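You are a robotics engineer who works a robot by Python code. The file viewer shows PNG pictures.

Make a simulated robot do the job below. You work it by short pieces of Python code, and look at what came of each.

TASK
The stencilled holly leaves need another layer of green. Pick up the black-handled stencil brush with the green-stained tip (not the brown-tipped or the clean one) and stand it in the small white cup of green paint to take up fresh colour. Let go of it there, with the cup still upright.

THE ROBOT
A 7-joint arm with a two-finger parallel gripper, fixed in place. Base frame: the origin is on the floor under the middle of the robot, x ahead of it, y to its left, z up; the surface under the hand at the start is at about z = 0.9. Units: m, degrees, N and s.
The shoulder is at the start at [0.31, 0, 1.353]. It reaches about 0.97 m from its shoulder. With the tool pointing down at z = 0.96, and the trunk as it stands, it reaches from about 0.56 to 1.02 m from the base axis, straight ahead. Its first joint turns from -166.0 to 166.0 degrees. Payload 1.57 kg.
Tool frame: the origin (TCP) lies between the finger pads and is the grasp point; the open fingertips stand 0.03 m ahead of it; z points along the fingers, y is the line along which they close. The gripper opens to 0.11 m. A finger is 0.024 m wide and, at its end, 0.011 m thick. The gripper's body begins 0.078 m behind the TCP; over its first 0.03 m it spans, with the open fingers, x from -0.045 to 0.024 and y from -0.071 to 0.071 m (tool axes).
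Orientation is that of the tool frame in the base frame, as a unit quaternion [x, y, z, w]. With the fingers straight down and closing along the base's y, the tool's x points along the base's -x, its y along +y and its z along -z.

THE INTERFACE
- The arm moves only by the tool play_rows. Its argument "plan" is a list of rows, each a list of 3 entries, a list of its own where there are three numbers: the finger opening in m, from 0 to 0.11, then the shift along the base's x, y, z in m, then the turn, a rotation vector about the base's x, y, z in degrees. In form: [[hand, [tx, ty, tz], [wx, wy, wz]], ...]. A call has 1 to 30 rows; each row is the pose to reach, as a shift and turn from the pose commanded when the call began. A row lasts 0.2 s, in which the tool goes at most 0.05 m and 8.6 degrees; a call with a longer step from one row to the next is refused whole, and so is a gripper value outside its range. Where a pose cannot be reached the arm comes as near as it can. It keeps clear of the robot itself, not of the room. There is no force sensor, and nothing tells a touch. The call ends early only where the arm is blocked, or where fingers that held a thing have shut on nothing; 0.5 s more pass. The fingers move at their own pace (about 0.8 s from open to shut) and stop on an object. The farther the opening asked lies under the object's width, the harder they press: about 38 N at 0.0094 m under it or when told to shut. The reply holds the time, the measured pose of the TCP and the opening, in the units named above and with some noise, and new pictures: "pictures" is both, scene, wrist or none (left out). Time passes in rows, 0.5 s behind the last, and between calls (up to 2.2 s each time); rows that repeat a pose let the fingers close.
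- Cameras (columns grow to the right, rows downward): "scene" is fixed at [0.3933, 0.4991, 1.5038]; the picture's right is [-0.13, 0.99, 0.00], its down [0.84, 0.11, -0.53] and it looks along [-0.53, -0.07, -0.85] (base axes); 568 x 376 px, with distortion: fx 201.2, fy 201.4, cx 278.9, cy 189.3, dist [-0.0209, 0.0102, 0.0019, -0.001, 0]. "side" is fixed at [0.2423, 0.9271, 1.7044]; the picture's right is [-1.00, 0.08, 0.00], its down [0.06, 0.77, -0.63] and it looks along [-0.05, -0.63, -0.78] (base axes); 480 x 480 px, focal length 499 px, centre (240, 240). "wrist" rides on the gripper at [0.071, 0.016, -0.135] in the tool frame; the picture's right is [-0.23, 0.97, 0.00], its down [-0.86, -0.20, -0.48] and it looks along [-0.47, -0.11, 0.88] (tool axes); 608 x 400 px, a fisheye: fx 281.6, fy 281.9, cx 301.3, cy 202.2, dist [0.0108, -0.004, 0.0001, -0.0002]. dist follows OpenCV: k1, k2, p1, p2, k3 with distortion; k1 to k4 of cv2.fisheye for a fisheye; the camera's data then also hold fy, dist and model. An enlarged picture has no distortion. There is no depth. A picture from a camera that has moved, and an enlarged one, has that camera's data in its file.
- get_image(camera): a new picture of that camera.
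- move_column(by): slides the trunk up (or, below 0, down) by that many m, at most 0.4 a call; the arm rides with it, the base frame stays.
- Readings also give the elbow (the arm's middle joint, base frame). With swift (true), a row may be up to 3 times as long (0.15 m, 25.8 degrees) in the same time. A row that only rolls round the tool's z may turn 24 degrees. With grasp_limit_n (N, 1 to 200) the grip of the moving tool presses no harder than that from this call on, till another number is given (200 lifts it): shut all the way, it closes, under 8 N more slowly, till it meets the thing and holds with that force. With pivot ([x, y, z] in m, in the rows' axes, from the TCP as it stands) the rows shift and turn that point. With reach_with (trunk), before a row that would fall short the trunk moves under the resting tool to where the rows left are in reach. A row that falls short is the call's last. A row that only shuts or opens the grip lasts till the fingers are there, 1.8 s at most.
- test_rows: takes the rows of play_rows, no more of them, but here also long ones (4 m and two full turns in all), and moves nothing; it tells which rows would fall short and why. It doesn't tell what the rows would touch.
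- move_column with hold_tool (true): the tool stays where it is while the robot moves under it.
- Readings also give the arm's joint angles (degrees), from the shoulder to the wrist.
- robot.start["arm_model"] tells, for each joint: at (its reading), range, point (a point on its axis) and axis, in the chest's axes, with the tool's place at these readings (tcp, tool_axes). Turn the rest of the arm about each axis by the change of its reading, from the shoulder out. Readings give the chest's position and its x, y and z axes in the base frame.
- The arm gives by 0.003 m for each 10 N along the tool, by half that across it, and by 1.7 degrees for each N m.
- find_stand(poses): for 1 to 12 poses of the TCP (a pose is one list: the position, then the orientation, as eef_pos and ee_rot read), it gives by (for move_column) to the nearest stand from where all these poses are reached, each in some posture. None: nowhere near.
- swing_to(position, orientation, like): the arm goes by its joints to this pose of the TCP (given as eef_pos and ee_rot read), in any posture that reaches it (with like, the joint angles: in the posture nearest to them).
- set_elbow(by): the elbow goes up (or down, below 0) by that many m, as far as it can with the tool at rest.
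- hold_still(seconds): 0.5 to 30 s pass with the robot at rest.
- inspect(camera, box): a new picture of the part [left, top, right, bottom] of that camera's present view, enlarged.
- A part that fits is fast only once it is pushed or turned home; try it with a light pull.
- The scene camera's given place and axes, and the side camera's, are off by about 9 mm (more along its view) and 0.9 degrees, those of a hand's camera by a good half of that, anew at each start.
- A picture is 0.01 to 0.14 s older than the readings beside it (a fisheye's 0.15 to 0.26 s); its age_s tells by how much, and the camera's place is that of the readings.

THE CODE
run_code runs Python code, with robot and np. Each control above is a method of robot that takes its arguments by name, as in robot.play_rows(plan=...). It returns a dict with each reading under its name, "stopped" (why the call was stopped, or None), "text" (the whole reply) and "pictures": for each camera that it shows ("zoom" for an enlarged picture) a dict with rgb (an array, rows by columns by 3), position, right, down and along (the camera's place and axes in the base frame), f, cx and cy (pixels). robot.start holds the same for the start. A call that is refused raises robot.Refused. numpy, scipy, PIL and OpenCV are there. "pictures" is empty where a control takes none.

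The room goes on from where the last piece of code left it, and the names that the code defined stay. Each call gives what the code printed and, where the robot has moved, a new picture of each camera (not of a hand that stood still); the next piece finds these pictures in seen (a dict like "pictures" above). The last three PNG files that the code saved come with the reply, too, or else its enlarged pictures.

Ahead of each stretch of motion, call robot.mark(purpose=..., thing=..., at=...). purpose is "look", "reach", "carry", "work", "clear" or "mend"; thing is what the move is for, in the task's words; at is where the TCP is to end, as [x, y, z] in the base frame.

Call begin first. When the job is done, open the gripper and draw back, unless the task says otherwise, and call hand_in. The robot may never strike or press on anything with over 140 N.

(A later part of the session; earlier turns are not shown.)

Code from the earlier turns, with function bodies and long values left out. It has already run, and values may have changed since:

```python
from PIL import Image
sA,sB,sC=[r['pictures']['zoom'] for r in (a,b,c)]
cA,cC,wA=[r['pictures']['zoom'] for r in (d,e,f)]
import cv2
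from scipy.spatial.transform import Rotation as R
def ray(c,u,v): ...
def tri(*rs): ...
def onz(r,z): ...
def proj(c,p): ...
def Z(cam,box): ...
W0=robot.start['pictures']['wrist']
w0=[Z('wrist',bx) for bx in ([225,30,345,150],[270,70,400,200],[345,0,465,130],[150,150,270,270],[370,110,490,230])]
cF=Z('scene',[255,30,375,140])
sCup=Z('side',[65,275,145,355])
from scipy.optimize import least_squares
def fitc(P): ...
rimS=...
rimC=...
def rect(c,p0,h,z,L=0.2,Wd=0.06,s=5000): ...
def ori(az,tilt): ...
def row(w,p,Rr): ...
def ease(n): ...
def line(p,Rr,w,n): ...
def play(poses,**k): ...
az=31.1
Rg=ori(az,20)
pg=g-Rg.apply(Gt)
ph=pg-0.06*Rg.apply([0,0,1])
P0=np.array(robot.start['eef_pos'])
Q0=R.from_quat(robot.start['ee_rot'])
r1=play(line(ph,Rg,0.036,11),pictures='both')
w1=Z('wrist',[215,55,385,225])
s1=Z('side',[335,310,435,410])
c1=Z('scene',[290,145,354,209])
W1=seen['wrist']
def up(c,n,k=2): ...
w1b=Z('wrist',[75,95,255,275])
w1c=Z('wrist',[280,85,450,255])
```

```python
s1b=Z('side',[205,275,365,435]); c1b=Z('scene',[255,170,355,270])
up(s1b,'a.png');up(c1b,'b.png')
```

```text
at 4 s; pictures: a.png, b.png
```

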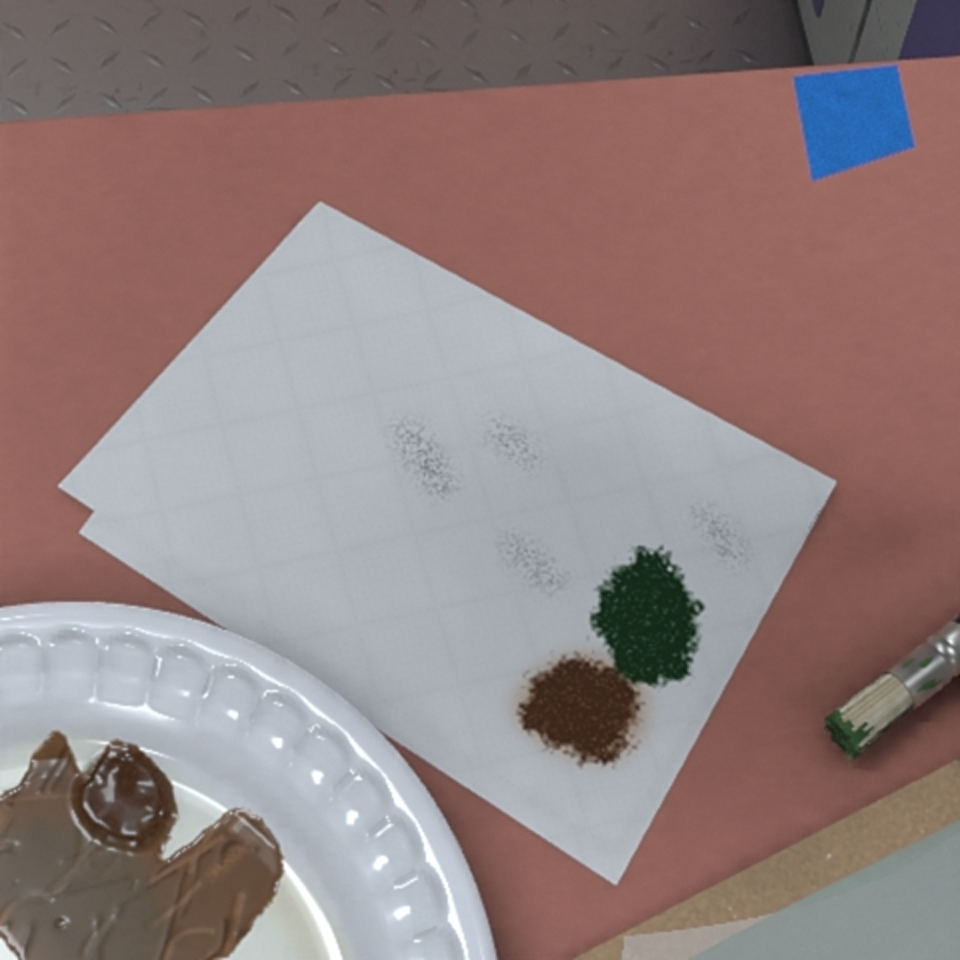

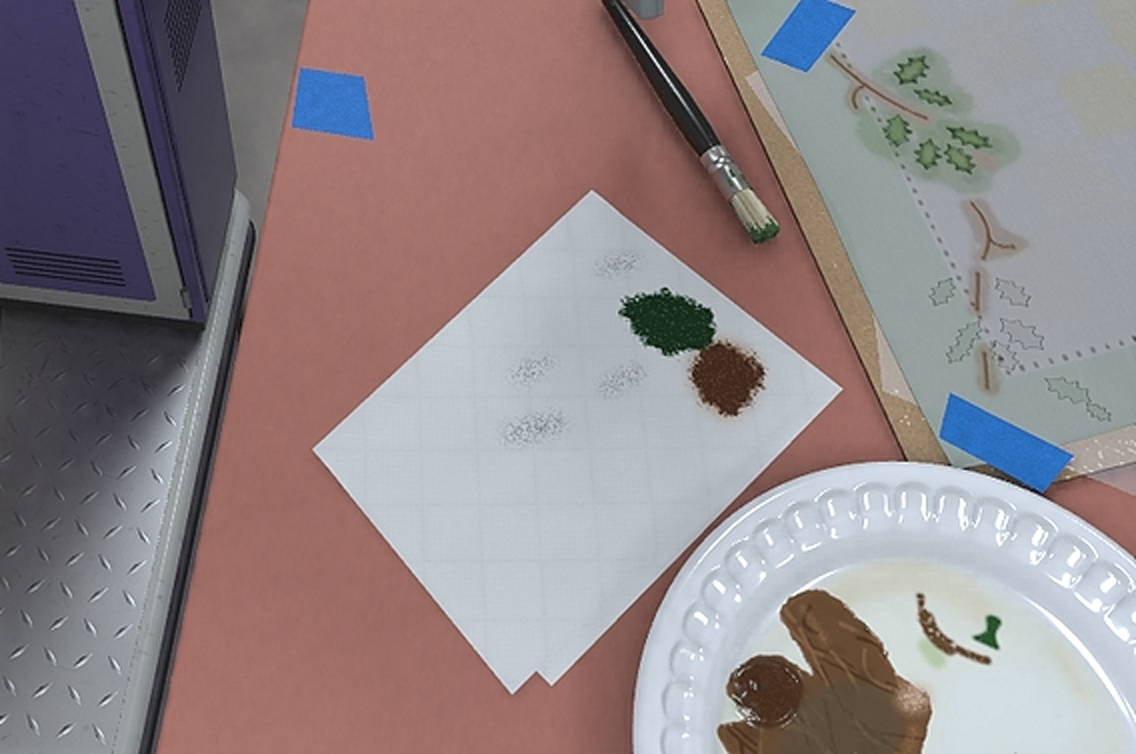

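```python
P1=np.array(r1['eef_pos']);Q1=R.from_quat(r1['ee_rot'])
print(Q1.inv().apply(W1['position']-P1), Q1.inv().apply(W1['along']),Q0.inv().apply(W0['along']), Q1.inv().apply(W1['right']),Q0.inv().apply(W0['right']))
H=lambda u,v:(u/2-.25,v/2-.25)
obs=[] # name, camkey, cam, uv
def O(n,*l):
    for k,c,uv in l: obs.append((n,k,c,np.array(uv,float)))
O('t1',('w0',w0[0],(86,209)),('w1',w1b,H(134,159)),('s',s1b,H(898,65)),('c',c1b,H(300,68)))
O('t2',('w0',w0[0],(164,193)),('w1',w1b,H(410,234)),('s',s1b,H(915,147)),('c',c1b,H(364,76)))
O('t3',('w0',w0[0],(216,285)),('w1',w1b,H(526,444)),('s',s1b,H(812,181)),('c',c1b,H(374,140)),('c',c1,H(66,514)))
O('t4',('w0',w0[0],(119,303)),('w1',w1b,H(227,372)),('s',s1b,H(794,76)),('c',c1b,H(292,127)))
O('p1',('w0',w0[1],(236,46)),('w1',w1b,H(1134,624)),('s',s1b,H(837,482)),('c',c1b,H(592,190)),('s',s1,H(91,435)),('c',c1,H(406,591)))
O('p2',('w0',w0[1],(538,200)),('w1',w1c,H(229,1109)),('s',s1b,H(617,885)),('c',c1b,H(843,389)))
O('p3',('w0',w0[1],(61,438)),('w1',w1b,H(597,936)),('s',s1b,H(320,201)),('c',c1b,H(313,449)))
O('p4',('w0',w0[1],(289,565)),('s',s1b,H(58,487)),('c',c1b,H(513,694)))
O('p5',('w0',w0[1],(317,548)),('s',s1b,H(79,533)),('c',c1b,H(552,686)))
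O('u1',('w0',wA,(366,160)),('w1',w1c,H(472,377)),('s',s1,H(673,792)),('c',c1,H(670,380)))
O('u2',('w0',wA,(431,171)),('w1',w1c,H(591,469)),('s',s1,H(665,918)),('c',c1,H(741,408)))
O('u3',('w1',w1c,H(819,131)),('s',s1,H(946,896)),('c',c1,H(742,282)))
O('sp',('w0',wA,(320,188)),('w1',w1,H(821,570)),('s',s1,H(619,707)),('c',c1,H(615,386)))
O('v1',('w0',w0[4],(194,51)),('c',c1b,H(951,393)))
O('v2',('w0',w0[4],(304,75)),('c',c1b,H(1074,455)))
O('v3',('w0',w0[4],(182,103)),('c',c1b,H(939,437)))
O('bend',('w0',wA,(136,128)),('w1',w1,H(404,186)),('s',s1,H(694,375)),('c',c1,H(429,285)))
O('bdot',('w0',wA,(353,412)),('w1',w1,H(642,1012)),('s',s1,H(233,723)),('c',c1,H(626,570)))
O('btip',('w0',wA,(401,479)),('w1',w1,H(680,1115)),('s',s1,H(98,843)),('c',c1,H(677,660)))
# rim centre as the image of the fitted centre
cs=fitc([onz(ray(sCup,*p),.96) for p in rimS])[0]; cc=fitc([onz(ray(cC,*p),.96) for p in rimC])[0]
O('rim',('s',sCup,proj(sCup,[*cs,.96])),('c',cC,proj(cC,[*cc,.96])))
O('b2end',('s',sB,(297,42)),('c',cC,(496,99)))
# finger pad corners: (pose, sx, sy)
fobs=[('w0',1,-1,'w0',w0[3],(349,135)),('w0',-1,-1,'w0',w0[3],(407,270)),('w0',1,1,'w0',w0[4],(74,195)),
('w1',1,-1,'w1',w1,H(411,795)),('w1',1,1,'w1',w1,H(785,711)),('w1',-1,-1,'w1',w1,H(470,1005)),
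('w1',-1,-1,'s',s1,H(505,355)),('w1',-1,1,'s',s1,H(668,517)),('w1',1,-1,'s',s1,H(582,310)),
('w1',-1,-1,'c',c1,H(517,318)),('w1',-1,1,'c',c1,H(630,275)),('w1',1,1,'c',c1,H(586,240)),
('w0',-1,-1,'c',cF,(150,298)),('w0',-1,1,'c',cF,(347,314))]
poses={'w0':(P0,Q0,0.11),'w1':(P1,Q1,0.0355)}
def corr(c,d):
    M=np.array([c['right'],c['down'],c['along']]).T
    M=R.from_matrix(M).as_matrix()
    M2=M@R.from_rotvec(d[3:]).as_matrix()
    o=dict(c);o['position']=c['position']+M@d[:3];o['right'],o['down'],o['along']=M2.T;return o
def solve(show=True):
    global cal,PT
    names=sorted({o[0] for o in obs}); wk=sorted(poses)
    X0=np.array([tri(*[ray(o[2],*o[3]) for o in obs if o[0]==n])[0] for n in names])
    def unpack(x):
        cal={'s':x[:6],'c':x[6:12],'w':x[12:18],'f':x[18:21],'tz':x[21]}
        for i,k in enumerate(wk): cal[k]=x[12:18]+x[22+6*i:28+6*i]
        return cal,dict(zip(names,x[22+6*len(wk):].reshape(-1,3)))
    def res(x):
        cal,PT=unpack(x);r=[]
        for n,k,c,uv in obs: r+=list((proj(corr(c,cal[k]),PT[n])-uv)/(2.5 if n in('bend','btip','b2end') else 0.8))
        for pk,sx,sy,k,c,uv in fobs:
            P,Q,w=poses[pk]; f=cal['f']
            r+=list((proj(corr(c,cal[k]),P+Q.apply([sx*(0.0115+f[0]),sy*(w/2+f[1]),0.03+f[2]]))-uv)/3)
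        dg=np.radians(1)
        for k in 'sc': r+=list(cal[k]/[.006,.006,.01,.6*dg,.6*dg,.6*dg])
        r+=list(cal['w']/[.0035,.0035,.006,.4*dg,.4*dg,.4*dg]); r+=list(cal['f']/[.001,.001,.002])
        for k in wk: r+=list((cal[k]-cal['w'])/[.0007,.0007,.0007,.12*dg,.12*dg,.12*dg])
        for n in ('t1','t2','t3','t4'): r.append((PT[n][2]-cal['tz']-.0002)/.0002)
        for n in ('p1','p2','p3','p4','p5'): r.append((PT[n][2]-cal['tz']-.0007)/.0005)
        return np.array(r)
    x0=np.r_[np.zeros(21),.9,np.zeros(6*len(wk)),X0.ravel()]
    s=least_squares(res,x0,x_scale=.001,loss='soft_l1'); cal,PT=unpack(s.x)
    if show:
        np.set_printoptions(suppress=True,precision=4,linewidth=150)
        print('cost',s.cost,'tz sd',np.sqrt(np.linalg.inv(s.jac.T@s.jac)[21,21]));print(cal);print(PT)
        print(s.fun[:2*len(obs)].round(1));print((3*s.fun[2*len(obs):2*len(obs)+2*len(fobs)]).round(1))
solve()
```

```text
[ 0.07066933  0.01674904 -0.13404538] [-0.46747223 -0.11184889  0.87690761] [-0.46535976 -0.10671139  0.87874837] [-0.22671759  0.97389381  0.00336808] [-0.22525244  0.97425196 -0.0009956 ]
cost 14.56034126884329 tz sd 0.001643613045036297
{'s': array([-0.0019, -0.0005, -0.0046,  0.007 ,  0.003 ,  0.0015]), 'c': array([-0.0047,  0.0038,  0.004 ,  0.01  , -0.0107, -0.0026]), 'w': array([-0.0008,  0.0032,  0.0038, -0.0098,  0.0021, -0.0029]), 'f': array([-0.    ,  0.0006,  0.0001]), 'tz': np.float64(0.9000560172355445), 'w0': array([-0.0012,  0.0041,  0.0036, -0.0101,  0.0016, -0.003 ]), 'w1': array([-0.0006,  0.0026,  0.004 , -0.0099,  0.0029, -0.003 ])}
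{'b2end': array([0.4087, 0.5275, 0.9047]), 'bdot': array([0.0165, 0.6045, 0.9129]), 'bend': array([-0.0852,  0.5433,  0.9074]), 'btip': array([0.0433, 0.6212, 0.9075]), 'p1': array([0.0262, 0.5428, 0.901 ]), 'p2': array([0.1107, 0.6541, 0.9006]), 'p3': array([0.1671, 0.4346, 0.9007]), 'p4': array([0.2544, 0.5256, 0.901 ]), 'p5': array([0.249 , 0.5403, 0.9006]), 'rim': array([0.4427, 0.4461, 0.9611]), 'sp': array([-0.0548,  0.6031,  0.9037]), 't1': array([-0.0259,  0.3983,  0.9002]), 't2': array([-0.0242,  0.43  ,  0.9002]), 't3': array([0.0114, 0.4399, 0.9003]), 't4': array([0.0089, 0.3998, 0.9003]), 'u1': array([-0.0592,  0.6196,  0.9044]), 'u2': array([-0.0511,  0.6414,  0.9047]), 'u3': array([-0.1   ,  0.642 ,  0.9056]), 'v1': array([0.1087, 0.6976, 0.9048]), 'v2': array([0.1302, 0.7456, 0.9052]), 'v3': array([0.13  , 0.6911, 0.9065])}
[-0.8 -0.1  0.4  0.1 -0.1 -0.2 -0.  -0.3  0.5 -0.1 -0.4  0.1  0.3  0.1  0.   0.7 -0.1  0.3 -0.3 -0.1 -0.   0.3  0.4  0.3  0.4 -0.3 -0.2 -0.1  0.3
  0.  -0.2 -0.2 -0.3 -0.2  0.2 -0.6  0.1 -0.1 -0.1 -0.1 -0.1  0.3 -0.2 -0.2 -0.2  0.4  0.  -0.5 -0.   0.4 -0.4 -0.1 -0.1 -0.1 -0.  -0.1 -0.   0.3
  0.3  0.2 -0.4  0.4 -0.2 -0.5 -0.1  0.1  0.   0.6  0.   0.3  0.2 -0.2  0.3 -0.1 -0.4  0.2  0.4 -0.  -0.2  0.   0.  -0.2 -0.1 -0.5 -0.3  0.  -0.4
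  0.1  0.7 -0.3 -0.1  0.1  0.2  0.2 -0.3 -0.  -0.   1.   0.4 -0.3  0.5 -0.9  0.6  0.6  0.3 -0.  -0.6  0.1  0.1 -0.  -0.2  0.  -0.   0.   0.1 -0.
  0.   0.2  0.1 -0.1 -0.1 -0.1 -0.  -0.3  0.5  0.9 -0.4 -0.2  0.4  0.6 -0.6 -2.7  0.4 -0.2 -0.3 -0.2 -0.1 -0.4  0.5  0.2 -0.1  0.  -0.  -0.1  0.1
 -0.   0.   0.1]
[-0.3  0.  -1.2  2.2  0.4  0.1 -0.3 -0.5 -0.4  0.7  1.3 -2.5  0.1  0.9  0.  -0.  -0.5  0.9  0.4 -0.7 -0.5  0.  -0.2 -0.3  2.1  0.5 -1.   0.7]
at 4 s; pictures: none, as the robot has not moved
```

```python
bt,be=PT['btip'],PT['bend']; h=(bt-be);h[2]=0;h/=np.linalg.norm(h)
g=bt-0.088*h; g[2]=0.907
Gt=np.array([0.003,0,0.027]); pg=g-Rg.apply(Gt); print(pg)
robot.mark(purpose='reach',thing='black-handled stencil brush with the green-stained tip',at=[float(x) for x in pg])
L=line(pg,Rg,0.036,6)
r2=play(L+[(0.0,pg,Rg)],grasp_limit_n=22)
w2=Z('wrist',[215,85,385,255]); s2=Z('side',[335,315,435,415]); c2=Z('scene',[290,150,354,214])
```

```text
[-0.0375  0.5722  0.9334]
time: 6.6
eef_pos: [-0.0353, 0.5721, 0.9332]
ee_rot: [-0.267, 0.948, 0.047, 0.169]
width: 0.012
joint angles: [-149.0, 71.4, 84.8, 42.3, 86.3, 75.1, -100.9]
elbow: [0.0167, 0.2189, 1.2335]
joints allow a turn about the tool's z of: [270.0, -70.0]
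trunk travel left (down, up): [-0.528, 0.082]
chest position: [0.3094, 0.0027, 1.3518]
chest axes: [[1.0, 0.0, 0.0001], [0.0, 1.0, -0.0012], [-0.0001, 0.0012, 1.0]]
at 7 s; pictures: scene, wrist, side, 042_zoom.png, 043_zoom.png, 044_zoom.png
```

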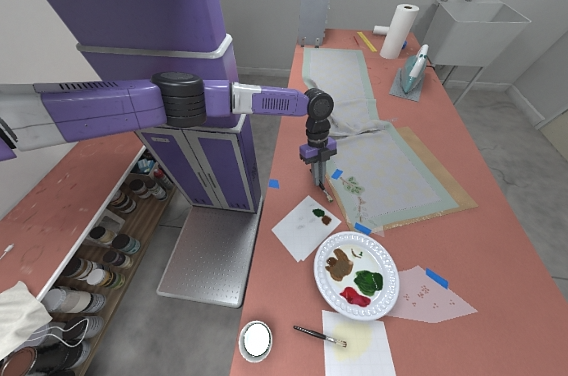

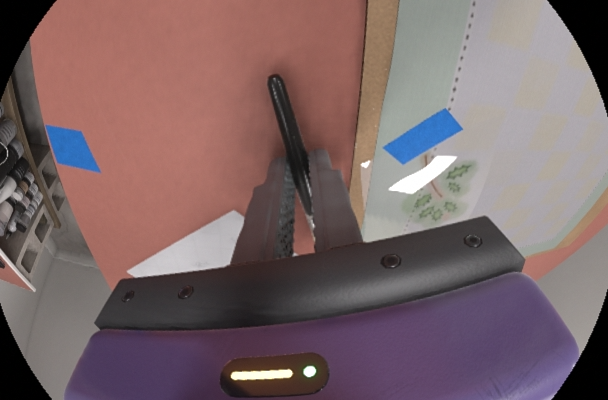

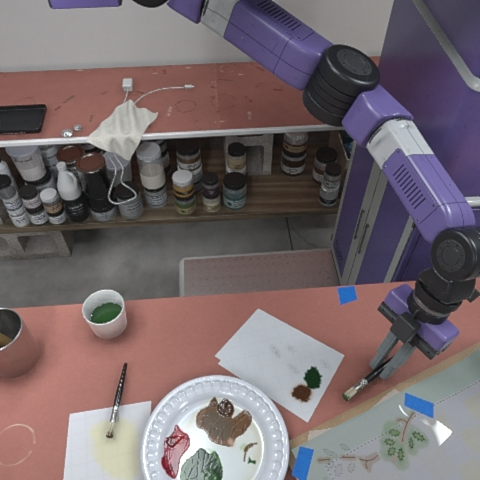

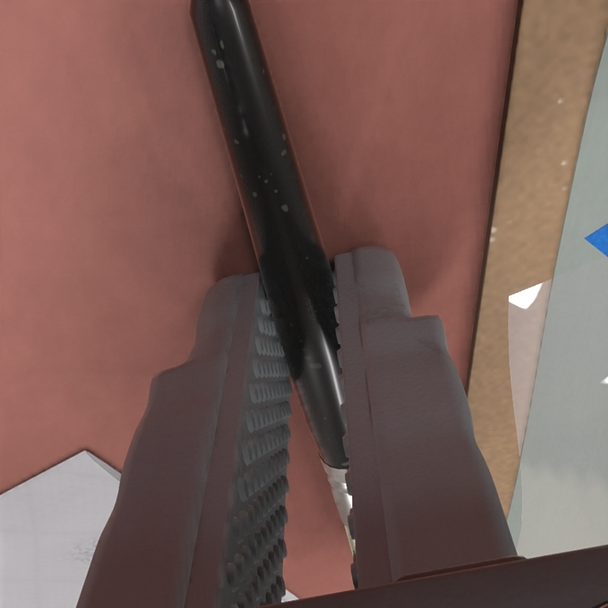

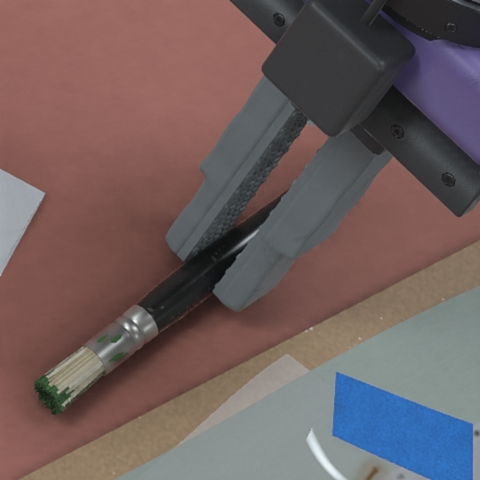

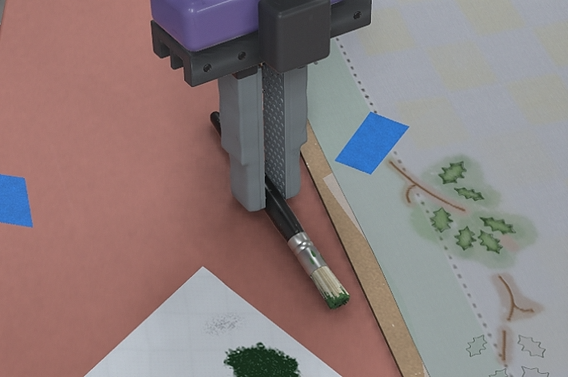

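```python
P2=np.array(r2['eef_pos']);Q2=R.from_quat(r2['ee_rot'])
bt2=tri(ray(corr(s2,cal['s']),48,396),ray(corr(c2,cal['c']),339,301));print(bt2)
tipT=Rg.inv().apply(bt2[0]-(pg+P2)/2);print(tipT)
tipT[1]=0
cup=PT['rim'].copy(); a2=-62; tl=-48
Rc=ori(a2,tl); h2=np.array([np.cos(np.radians(a2)),np.sin(np.radians(a2)),0])
pfin=np.array([cup[0],cup[1],0.906])-0.002*h2-Rc.apply(tipT)
phov=pfin+[0,0,0.08]
def trap(t,a=0.25):
    t=np.clip(t,0,1);v=1/(1-a)
    return np.where(t<a,v*t*t/(2*a),np.where(t>1-a,1-v*(1-t)**2/(2*a),v*(t-a/2)))
B=[pg,pg+[0,0,0.17],phov+[-0.12,0.02,0.06],phov]
u=np.linspace(0,1,400)[:,None]; C=(1-u)**3*B[0]+3*u*(1-u)**2*B[1]+3*u*u*(1-u)*B[2]+u**3*B[3]
S=np.r_[0,np.cumsum(np.linalg.norm(np.diff(C,axis=0),axis=1))]
n=21; path=[]
for i in range(1,n+1):
    s=trap(i/n,0.3)*S[-1]; p=np.array([np.interp(s,S,C[:,k]) for k in range(3)])
    q=float(trap((i-2)/(n-2),0.22)); path.append((0.0,p,ori(az+(a2-az)*q,20+(tl-20)*q)))
pp,pr=pg,Rg
for w,p,Rr in path:
    print(p,p+Rr.apply(tipT),round(np.linalg.norm(p-pp),3),round(np.degrees((Rr*pr.inv()).magnitude()),1));pp,pr=p,Rr
print(robot.test_rows(plan=[row(*q) for q in path]+[row(0,pfin,Rc),row(.05,pfin-0.07*Rc.apply([0,0,1])+[0,0,.05],Rc)])['text'])
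```

```text
(array([0.0433, 0.621 , 0.9073]), [0.0, 0.0])
[-0.0789  0.0006  0.0564]
[-0.0374  0.5722  0.9365] [0.0426 0.6205 0.9105] 0.003 0.0
[-0.0368  0.5721  0.9457] [0.0432 0.6203 0.9197] 0.009 0.0
[-0.0342  0.5714  0.9608] [0.0462 0.6185 0.9339] 0.015 0.9
[-0.0272  0.5695  0.981 ] [0.0543 0.613  0.9515] 0.021 2.8
[-0.0131  0.5658  1.0045] [0.0697 0.6032 0.9705] 0.028 4.7
[0.0097 0.5598 1.0287] [0.0932 0.5887 0.9887] 0.034 6.5
[0.0402 0.5518 1.0506] [0.123  0.5706 1.0038] 0.038 7.7
[0.0737 0.5431 1.068 ] [0.1541 0.5523 1.0144] 0.039 7.8
[0.1088 0.534  1.0815] [0.1852 0.5344 1.0217] 0.039 7.8
[0.145  0.5248 1.0919] [0.2159 0.5173 1.0261] 0.039 7.8
[0.1818 0.5155 1.0996] [0.2461 0.5015 1.0284] 0.039 7.8
[0.219  0.5063 1.1049] [0.2758 0.4871 1.0287] 0.039 7.8
[0.2565 0.4971 1.108 ] [0.3052 0.4745 1.0272] 0.039 7.8
[0.2942 0.488  1.1088] [0.3344 0.4637 1.0239] 0.039 7.8
[0.3316 0.4793 1.1071] [0.3634 0.455  1.0188] 0.038 7.8
[0.3644 0.4719 1.1033] [0.3882 0.4492 1.012 ] 0.034 7.8
[0.391  0.4662 1.0982] [0.4074 0.4467 1.0046] 0.028 7.7
[0.4113 0.4621 1.0925] [0.4223 0.4464 0.9974] 0.022 6.5
[0.4256 0.4594 1.0874] [0.4331 0.4469 0.9915] 0.015 4.7
[0.4339 0.458  1.0837] [0.4396 0.4476 0.9874] 0.009 2.8
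[0.4367 0.4575 1.0824] [0.4418 0.4479 0.986 ] 0.003 0.9
every row is in reach
at 7 s; pictures: scene, wrist, side
```

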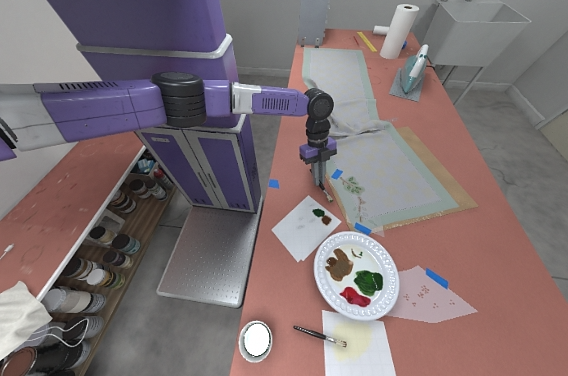

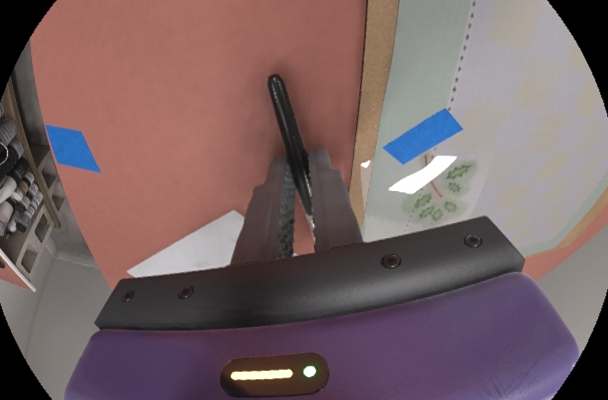

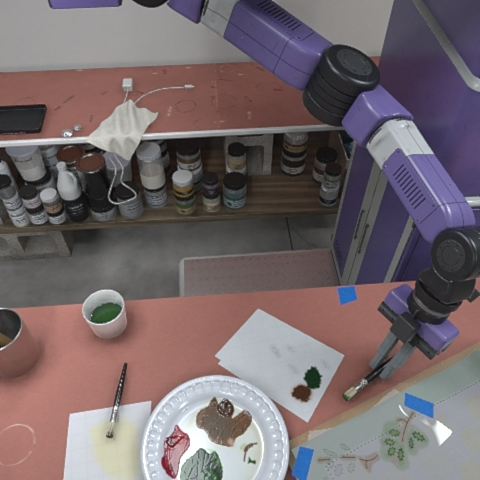

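```python
robot.mark(purpose='carry',thing='green-tipped stencil brush to the small white cup of green paint',at=[float(x) for x in pfin])
r3=play(path)
w3=Z('wrist',[205,85,395,275]); s3=Z('side',[40,235,160,355]); c3=Z('scene',[215,296,295,376])
print(phov,Rc.as_quat())
```

```text
time: 11.3
eef_pos: [0.4374, 0.4554, 1.0836]
ee_rot: [0.47, 0.783, 0.211, -0.347]
width: 0.012
joint angles: [-108.4, 98.7, 114.8, 129.7, 129.3, 103.5, -142.7]
elbow: [0.2243, 0.3721, 1.3946]
joints allow a turn about the tool's z of: [80.0, -40.0]
trunk travel left (down, up): [-0.528, 0.082]
chest position: [0.3115, 0.0026, 1.3508]
chest axes: [[1.0, -0.0001, -0.0003], [0.0001, 1.0, -0.0012], [0.0003, 0.0012, 1.0]]
[0.4367 0.4575 1.0824] [ 0.4705  0.7831  0.2095 -0.3486]
at 11 s; pictures: scene, wrist, side, 049_zoom.png, 050_zoom.png, 051_zoom.png
```

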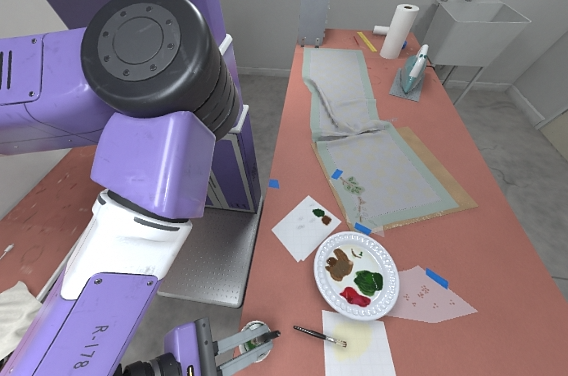

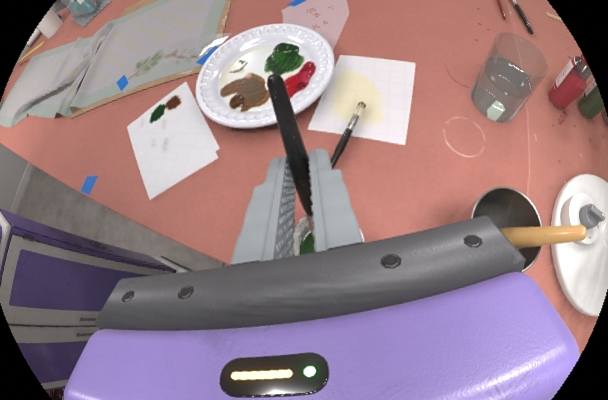

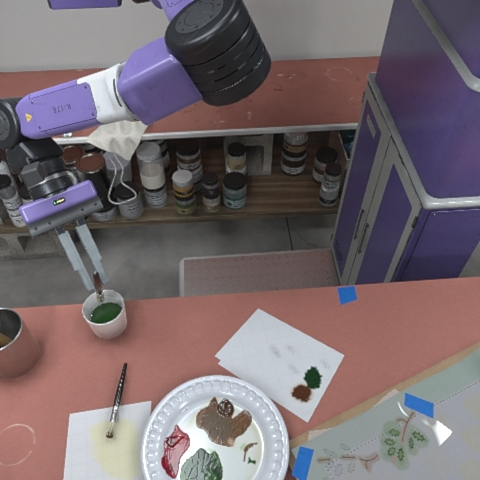

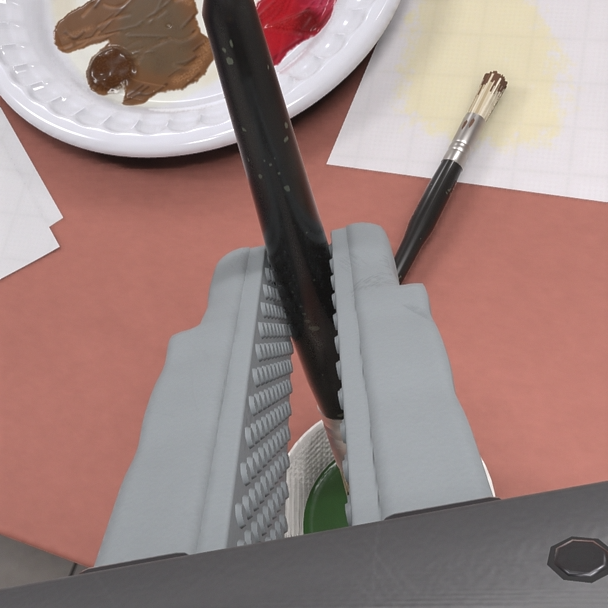

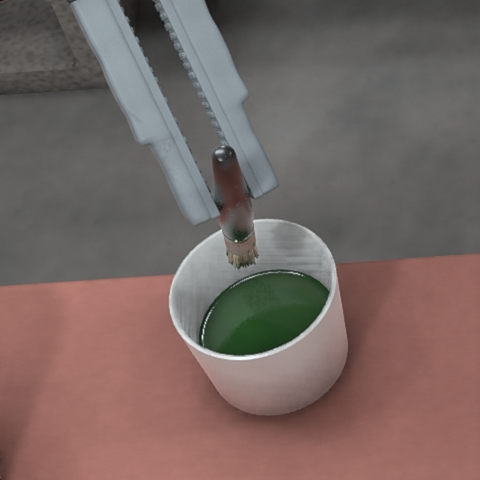

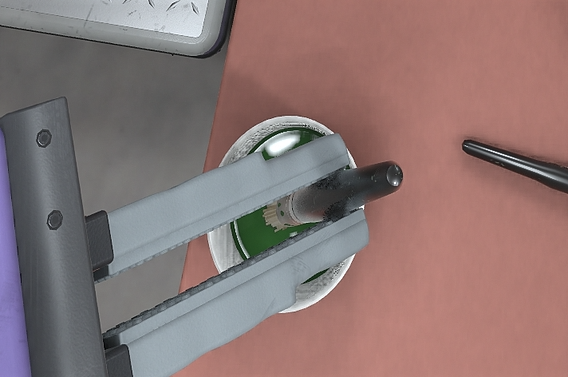

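```python
S3,C3=corr(s3,cal['s']),corr(c3,cal['c'])
t3=tri(ray(S3,242,254),ray(C3,277,214)); e3=tri(ray(S3,224,155),ray(C3,396,175))
print(t3,e3,phov+Rc.apply(tipT))
ax=e3[0]-t3[0];print(np.linalg.norm(ax),np.degrees(np.arccos(ax[2]/np.linalg.norm(ax))))
print(fitc([onz(ray(corr(sCup,cal['s']),*p),cup[2]) for p in rimS])[:2],fitc([onz(ray(corr(cC,cal['c']),*p),cup[2]) for p in rimC])[:2])
for z in (.898,.9,.902): print(z,fitc([onz(ray(corr(sCup,cal['s']),*p),z) for p in [(185,355),(215,376),(255,383),(300,373),(340,347),(365,312),(372,285)]])[:2])
W3=corr(w3,cal['w'])
print([np.linalg.norm(onz(ray(W3,*p),cup[2])-cup) for p in [(289,452),(305,432),(322,420),(481,457),(494,492)]])
```

```text
(array([0.4423, 0.4449, 0.9862]), [0.0, 0.0]) (array([0.4146, 0.4946, 1.1245]), [0.0002, 0.0002]) [0.4418 0.4479 0.986 ]
0.1495468822811095 22.362747439569894
(array([0.4426, 0.4462]), np.float64(0.0359)) (array([0.4427, 0.4461]), np.float64(0.0362))
0.898 (array([0.444 , 0.4428]), np.float64(0.0312))
0.9 (array([0.4435, 0.444 ]), np.float64(0.0311))
0.902 (array([0.443 , 0.4453]), np.float64(0.031))
[np.float64(0.03691516864549996), np.float64(0.03758120176905632), np.float64(0.03749231000558515), np.float64(0.03738193941485152), np.float64(0.036719820296828215)]
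at 11 s; pictures: none, as the robot has not moved
```

```python
tgt=np.array([cup[0],cup[1],0.9075])-0.0035*h2
pfin=phov+(tgt-t3[0]);print(pfin)
robot.mark(purpose='carry',thing='green-tipped stencil brush into the small white cup of green paint',at=[float(x) for x in pfin])
r4=play(line(pfin,Rc,0.0,8))
w4=Z('wrist',[205,85,395,275]); s4=Z('side',[55,255,155,355]); c4=Z('scene',[215,296,295,376])
```

```text
[0.4354 0.4618 1.0037]
time: 13.1
eef_pos: [0.4368, 0.46, 1.0055]
ee_rot: [0.47, 0.783, 0.211, -0.347]
width: 0.012
joint angles: [-105.9, 91.2, 123.5, 123.5, 138.2, 100.6, -144.9]
elbow: [0.2367, 0.3736, 1.3388]
joints allow a turn about the tool's z of: [60.0, -50.0]
trunk travel left (down, up): [-0.528, 0.082]
chest position: [0.3115, 0.0026, 1.3508]
chest axes: [[1.0, 0.0, -0.0003], [0.0, 1.0, -0.0011], [0.0003, 0.0011, 1.0]]
at 13 s; pictures: scene, wrist, side, 054_zoom.png, 055_zoom.png, 056_zoom.png
```

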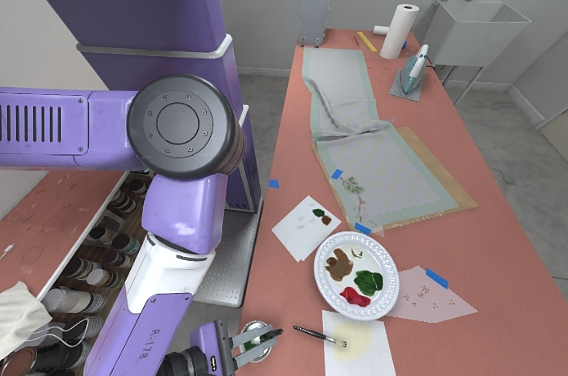

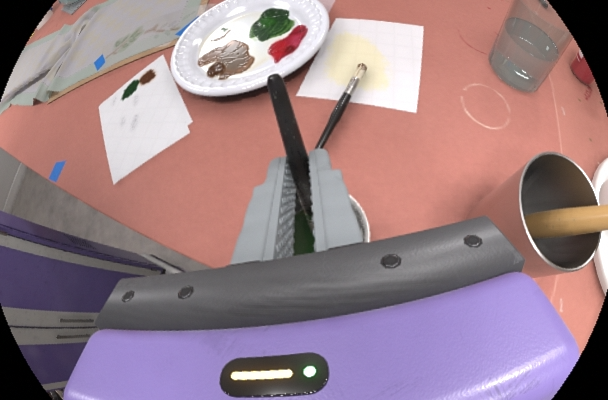

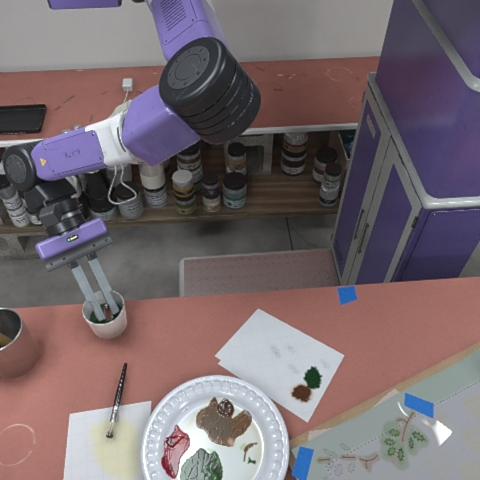

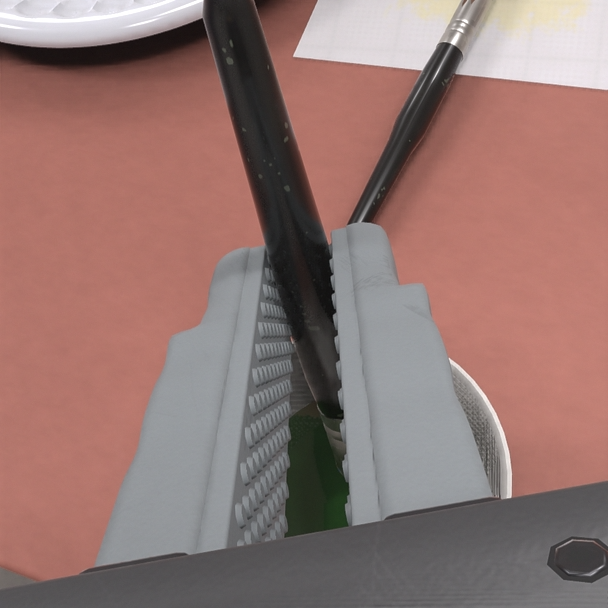

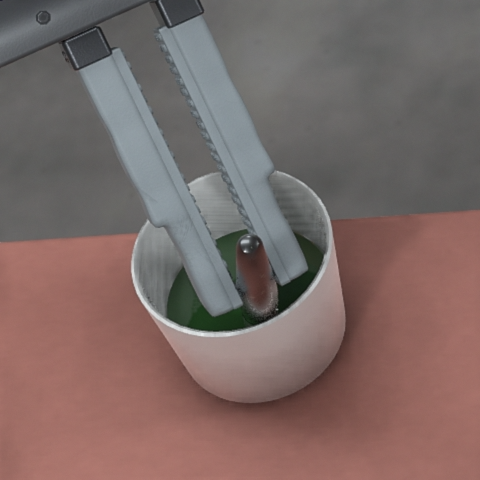

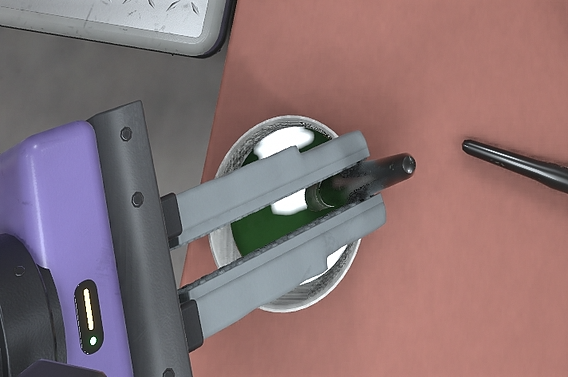

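```python
pret=pfin-0.075*Rc.apply([0,0,1])+[0,0,0.06]
robot.mark(purpose='clear',thing='green-tipped stencil brush standing in the cup',at=[float(x) for x in pret])
L=[(0.045,pfin,Rc)]+[(0.045+0.025*s,pfin+(pret-pfin)*s,Rc) for s in ease(7)]
t=robot.test_rows(plan=[row(*q) for q in L])['text'];print(t)
if 'every row' in t:
    r5=play(L)
    w5=Z('wrist',[205,45,395,235]); s5=Z('side',[55,265,155,365]); c5=Z('scene',[225,296,305,376])
```

```text
every row is in reach
time: 15.8
eef_pos: [0.4618, 0.412, 1.1124]
ee_rot: [0.47, 0.783, 0.211, -0.348]
width: 0.0683
joint angles: [-101.5, 105.0, 113.9, 134.3, 119.3, 104.8, -151.9]
elbow: [0.2673, 0.3715, 1.4378]
joints allow a turn about the tool's z of: [50.0, -20.0]
trunk travel left (down, up): [-0.528, 0.082]
chest position: [0.3115, 0.0026, 1.3512]
chest axes: [[1.0, 0.0, -0.0003], [0.0, 1.0, -0.0011], [0.0003, 0.0011, 1.0]]
at 16 s; pictures: scene, wrist, side, 060_zoom.png, 061_zoom.png, 062_zoom.png
```

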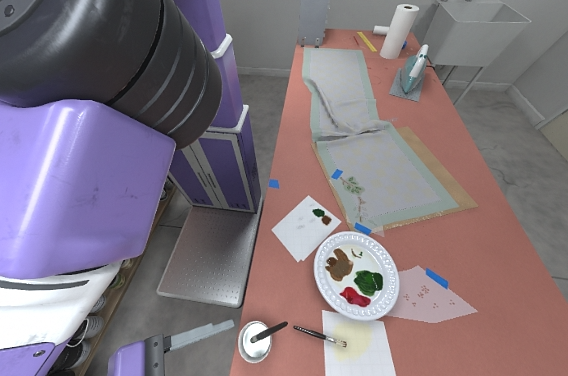

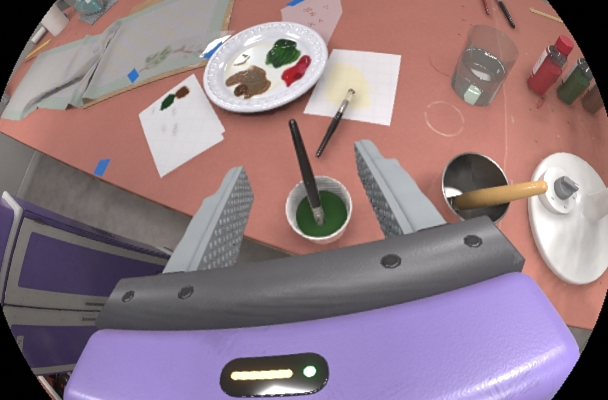

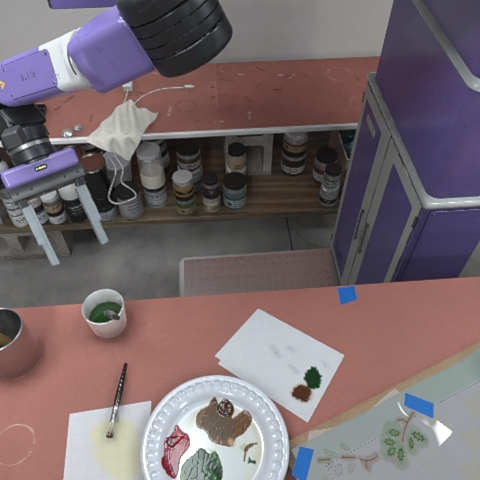

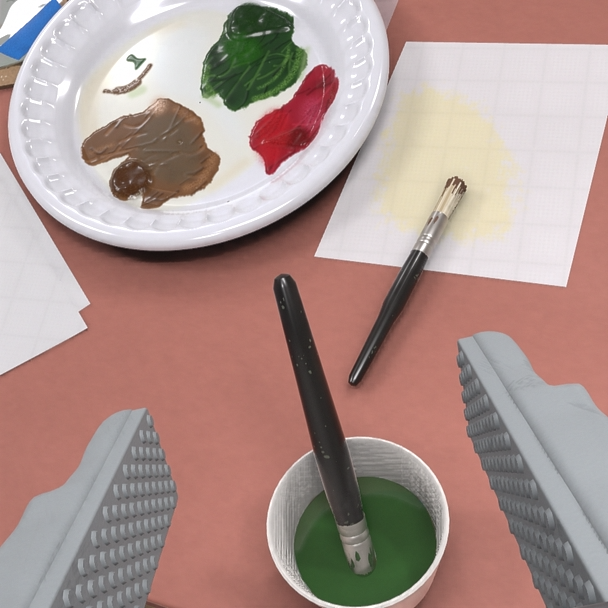

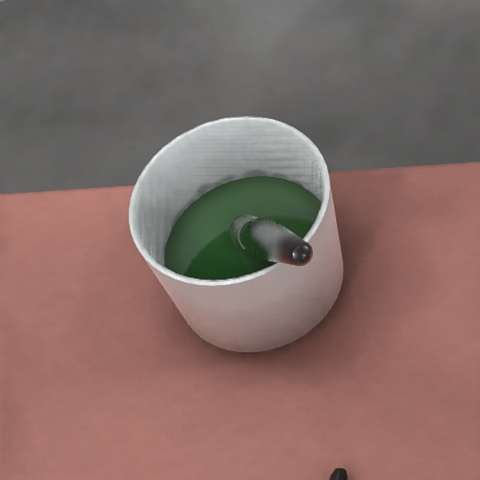

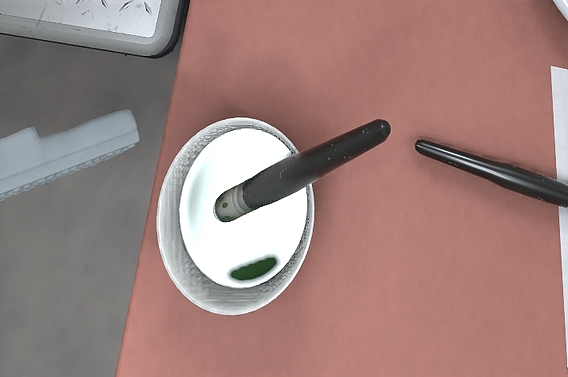

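```python
s6=Z('side',[55,265,155,365]); c6=Z('scene',[225,296,305,376]); w6=Z('wrist',[250,110,390,250])
e5=tri(ray(corr(s5,cal['s']),302,253),ray(corr(c5,cal['c']),384,128)); f5=tri(ray(corr(s5,cal['s']),246,231),ray(corr(c5,cal['c']),226,206))
ax=e5[0]-f5[0];ax/=np.linalg.norm(ax);print(e5,f5,np.degrees(np.arccos(ax[2])),e5[0]-0.15*ax)
print(fitc([onz(ray(corr(c5,cal['c']),*p),cup[2]) for p in [(157,222),(238,117),(314,205),(230,315)]]),cup)
```

```text
(array([0.4018, 0.5071, 1.0213]), [0.0001, 0.0001]) (array([0.4454, 0.4365, 0.9252]), [0.0003, 0.0003]) 40.80906402669521 [0.4533 0.4237 0.9078]
(array([0.4433, 0.4449]), np.float64(0.0361), array([-0.0002,  0.0002, -0.0002,  0.0002])) [0.4427 0.4461 0.9611]
at 16 s; pictures: 064_zoom.png, 065_zoom.png, 066_zoom.png
```

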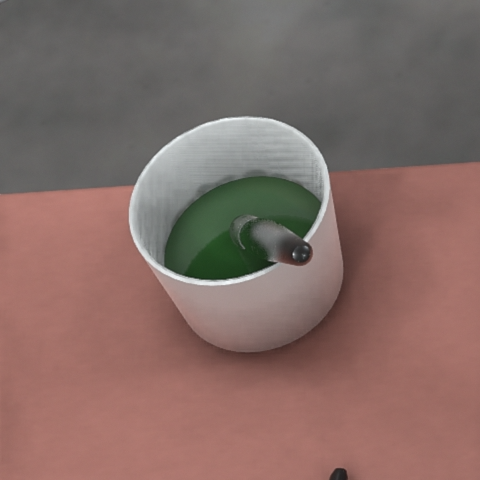

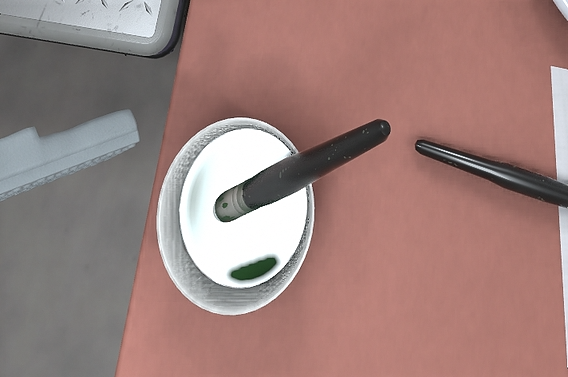

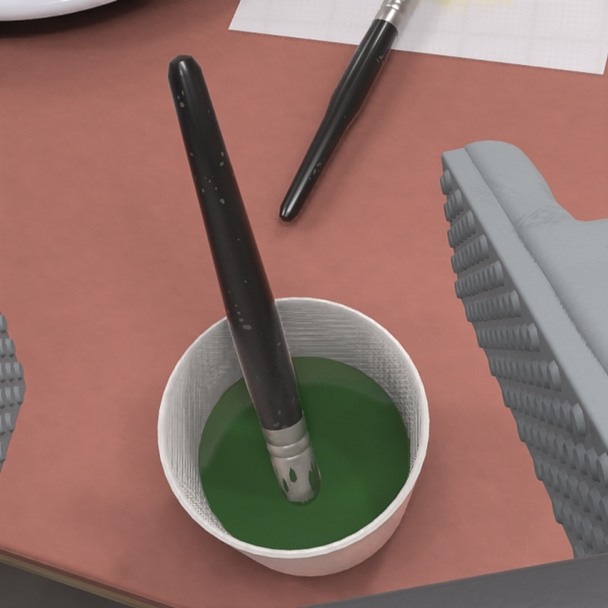

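Request:
hand_in()

```text
Handed in.
```

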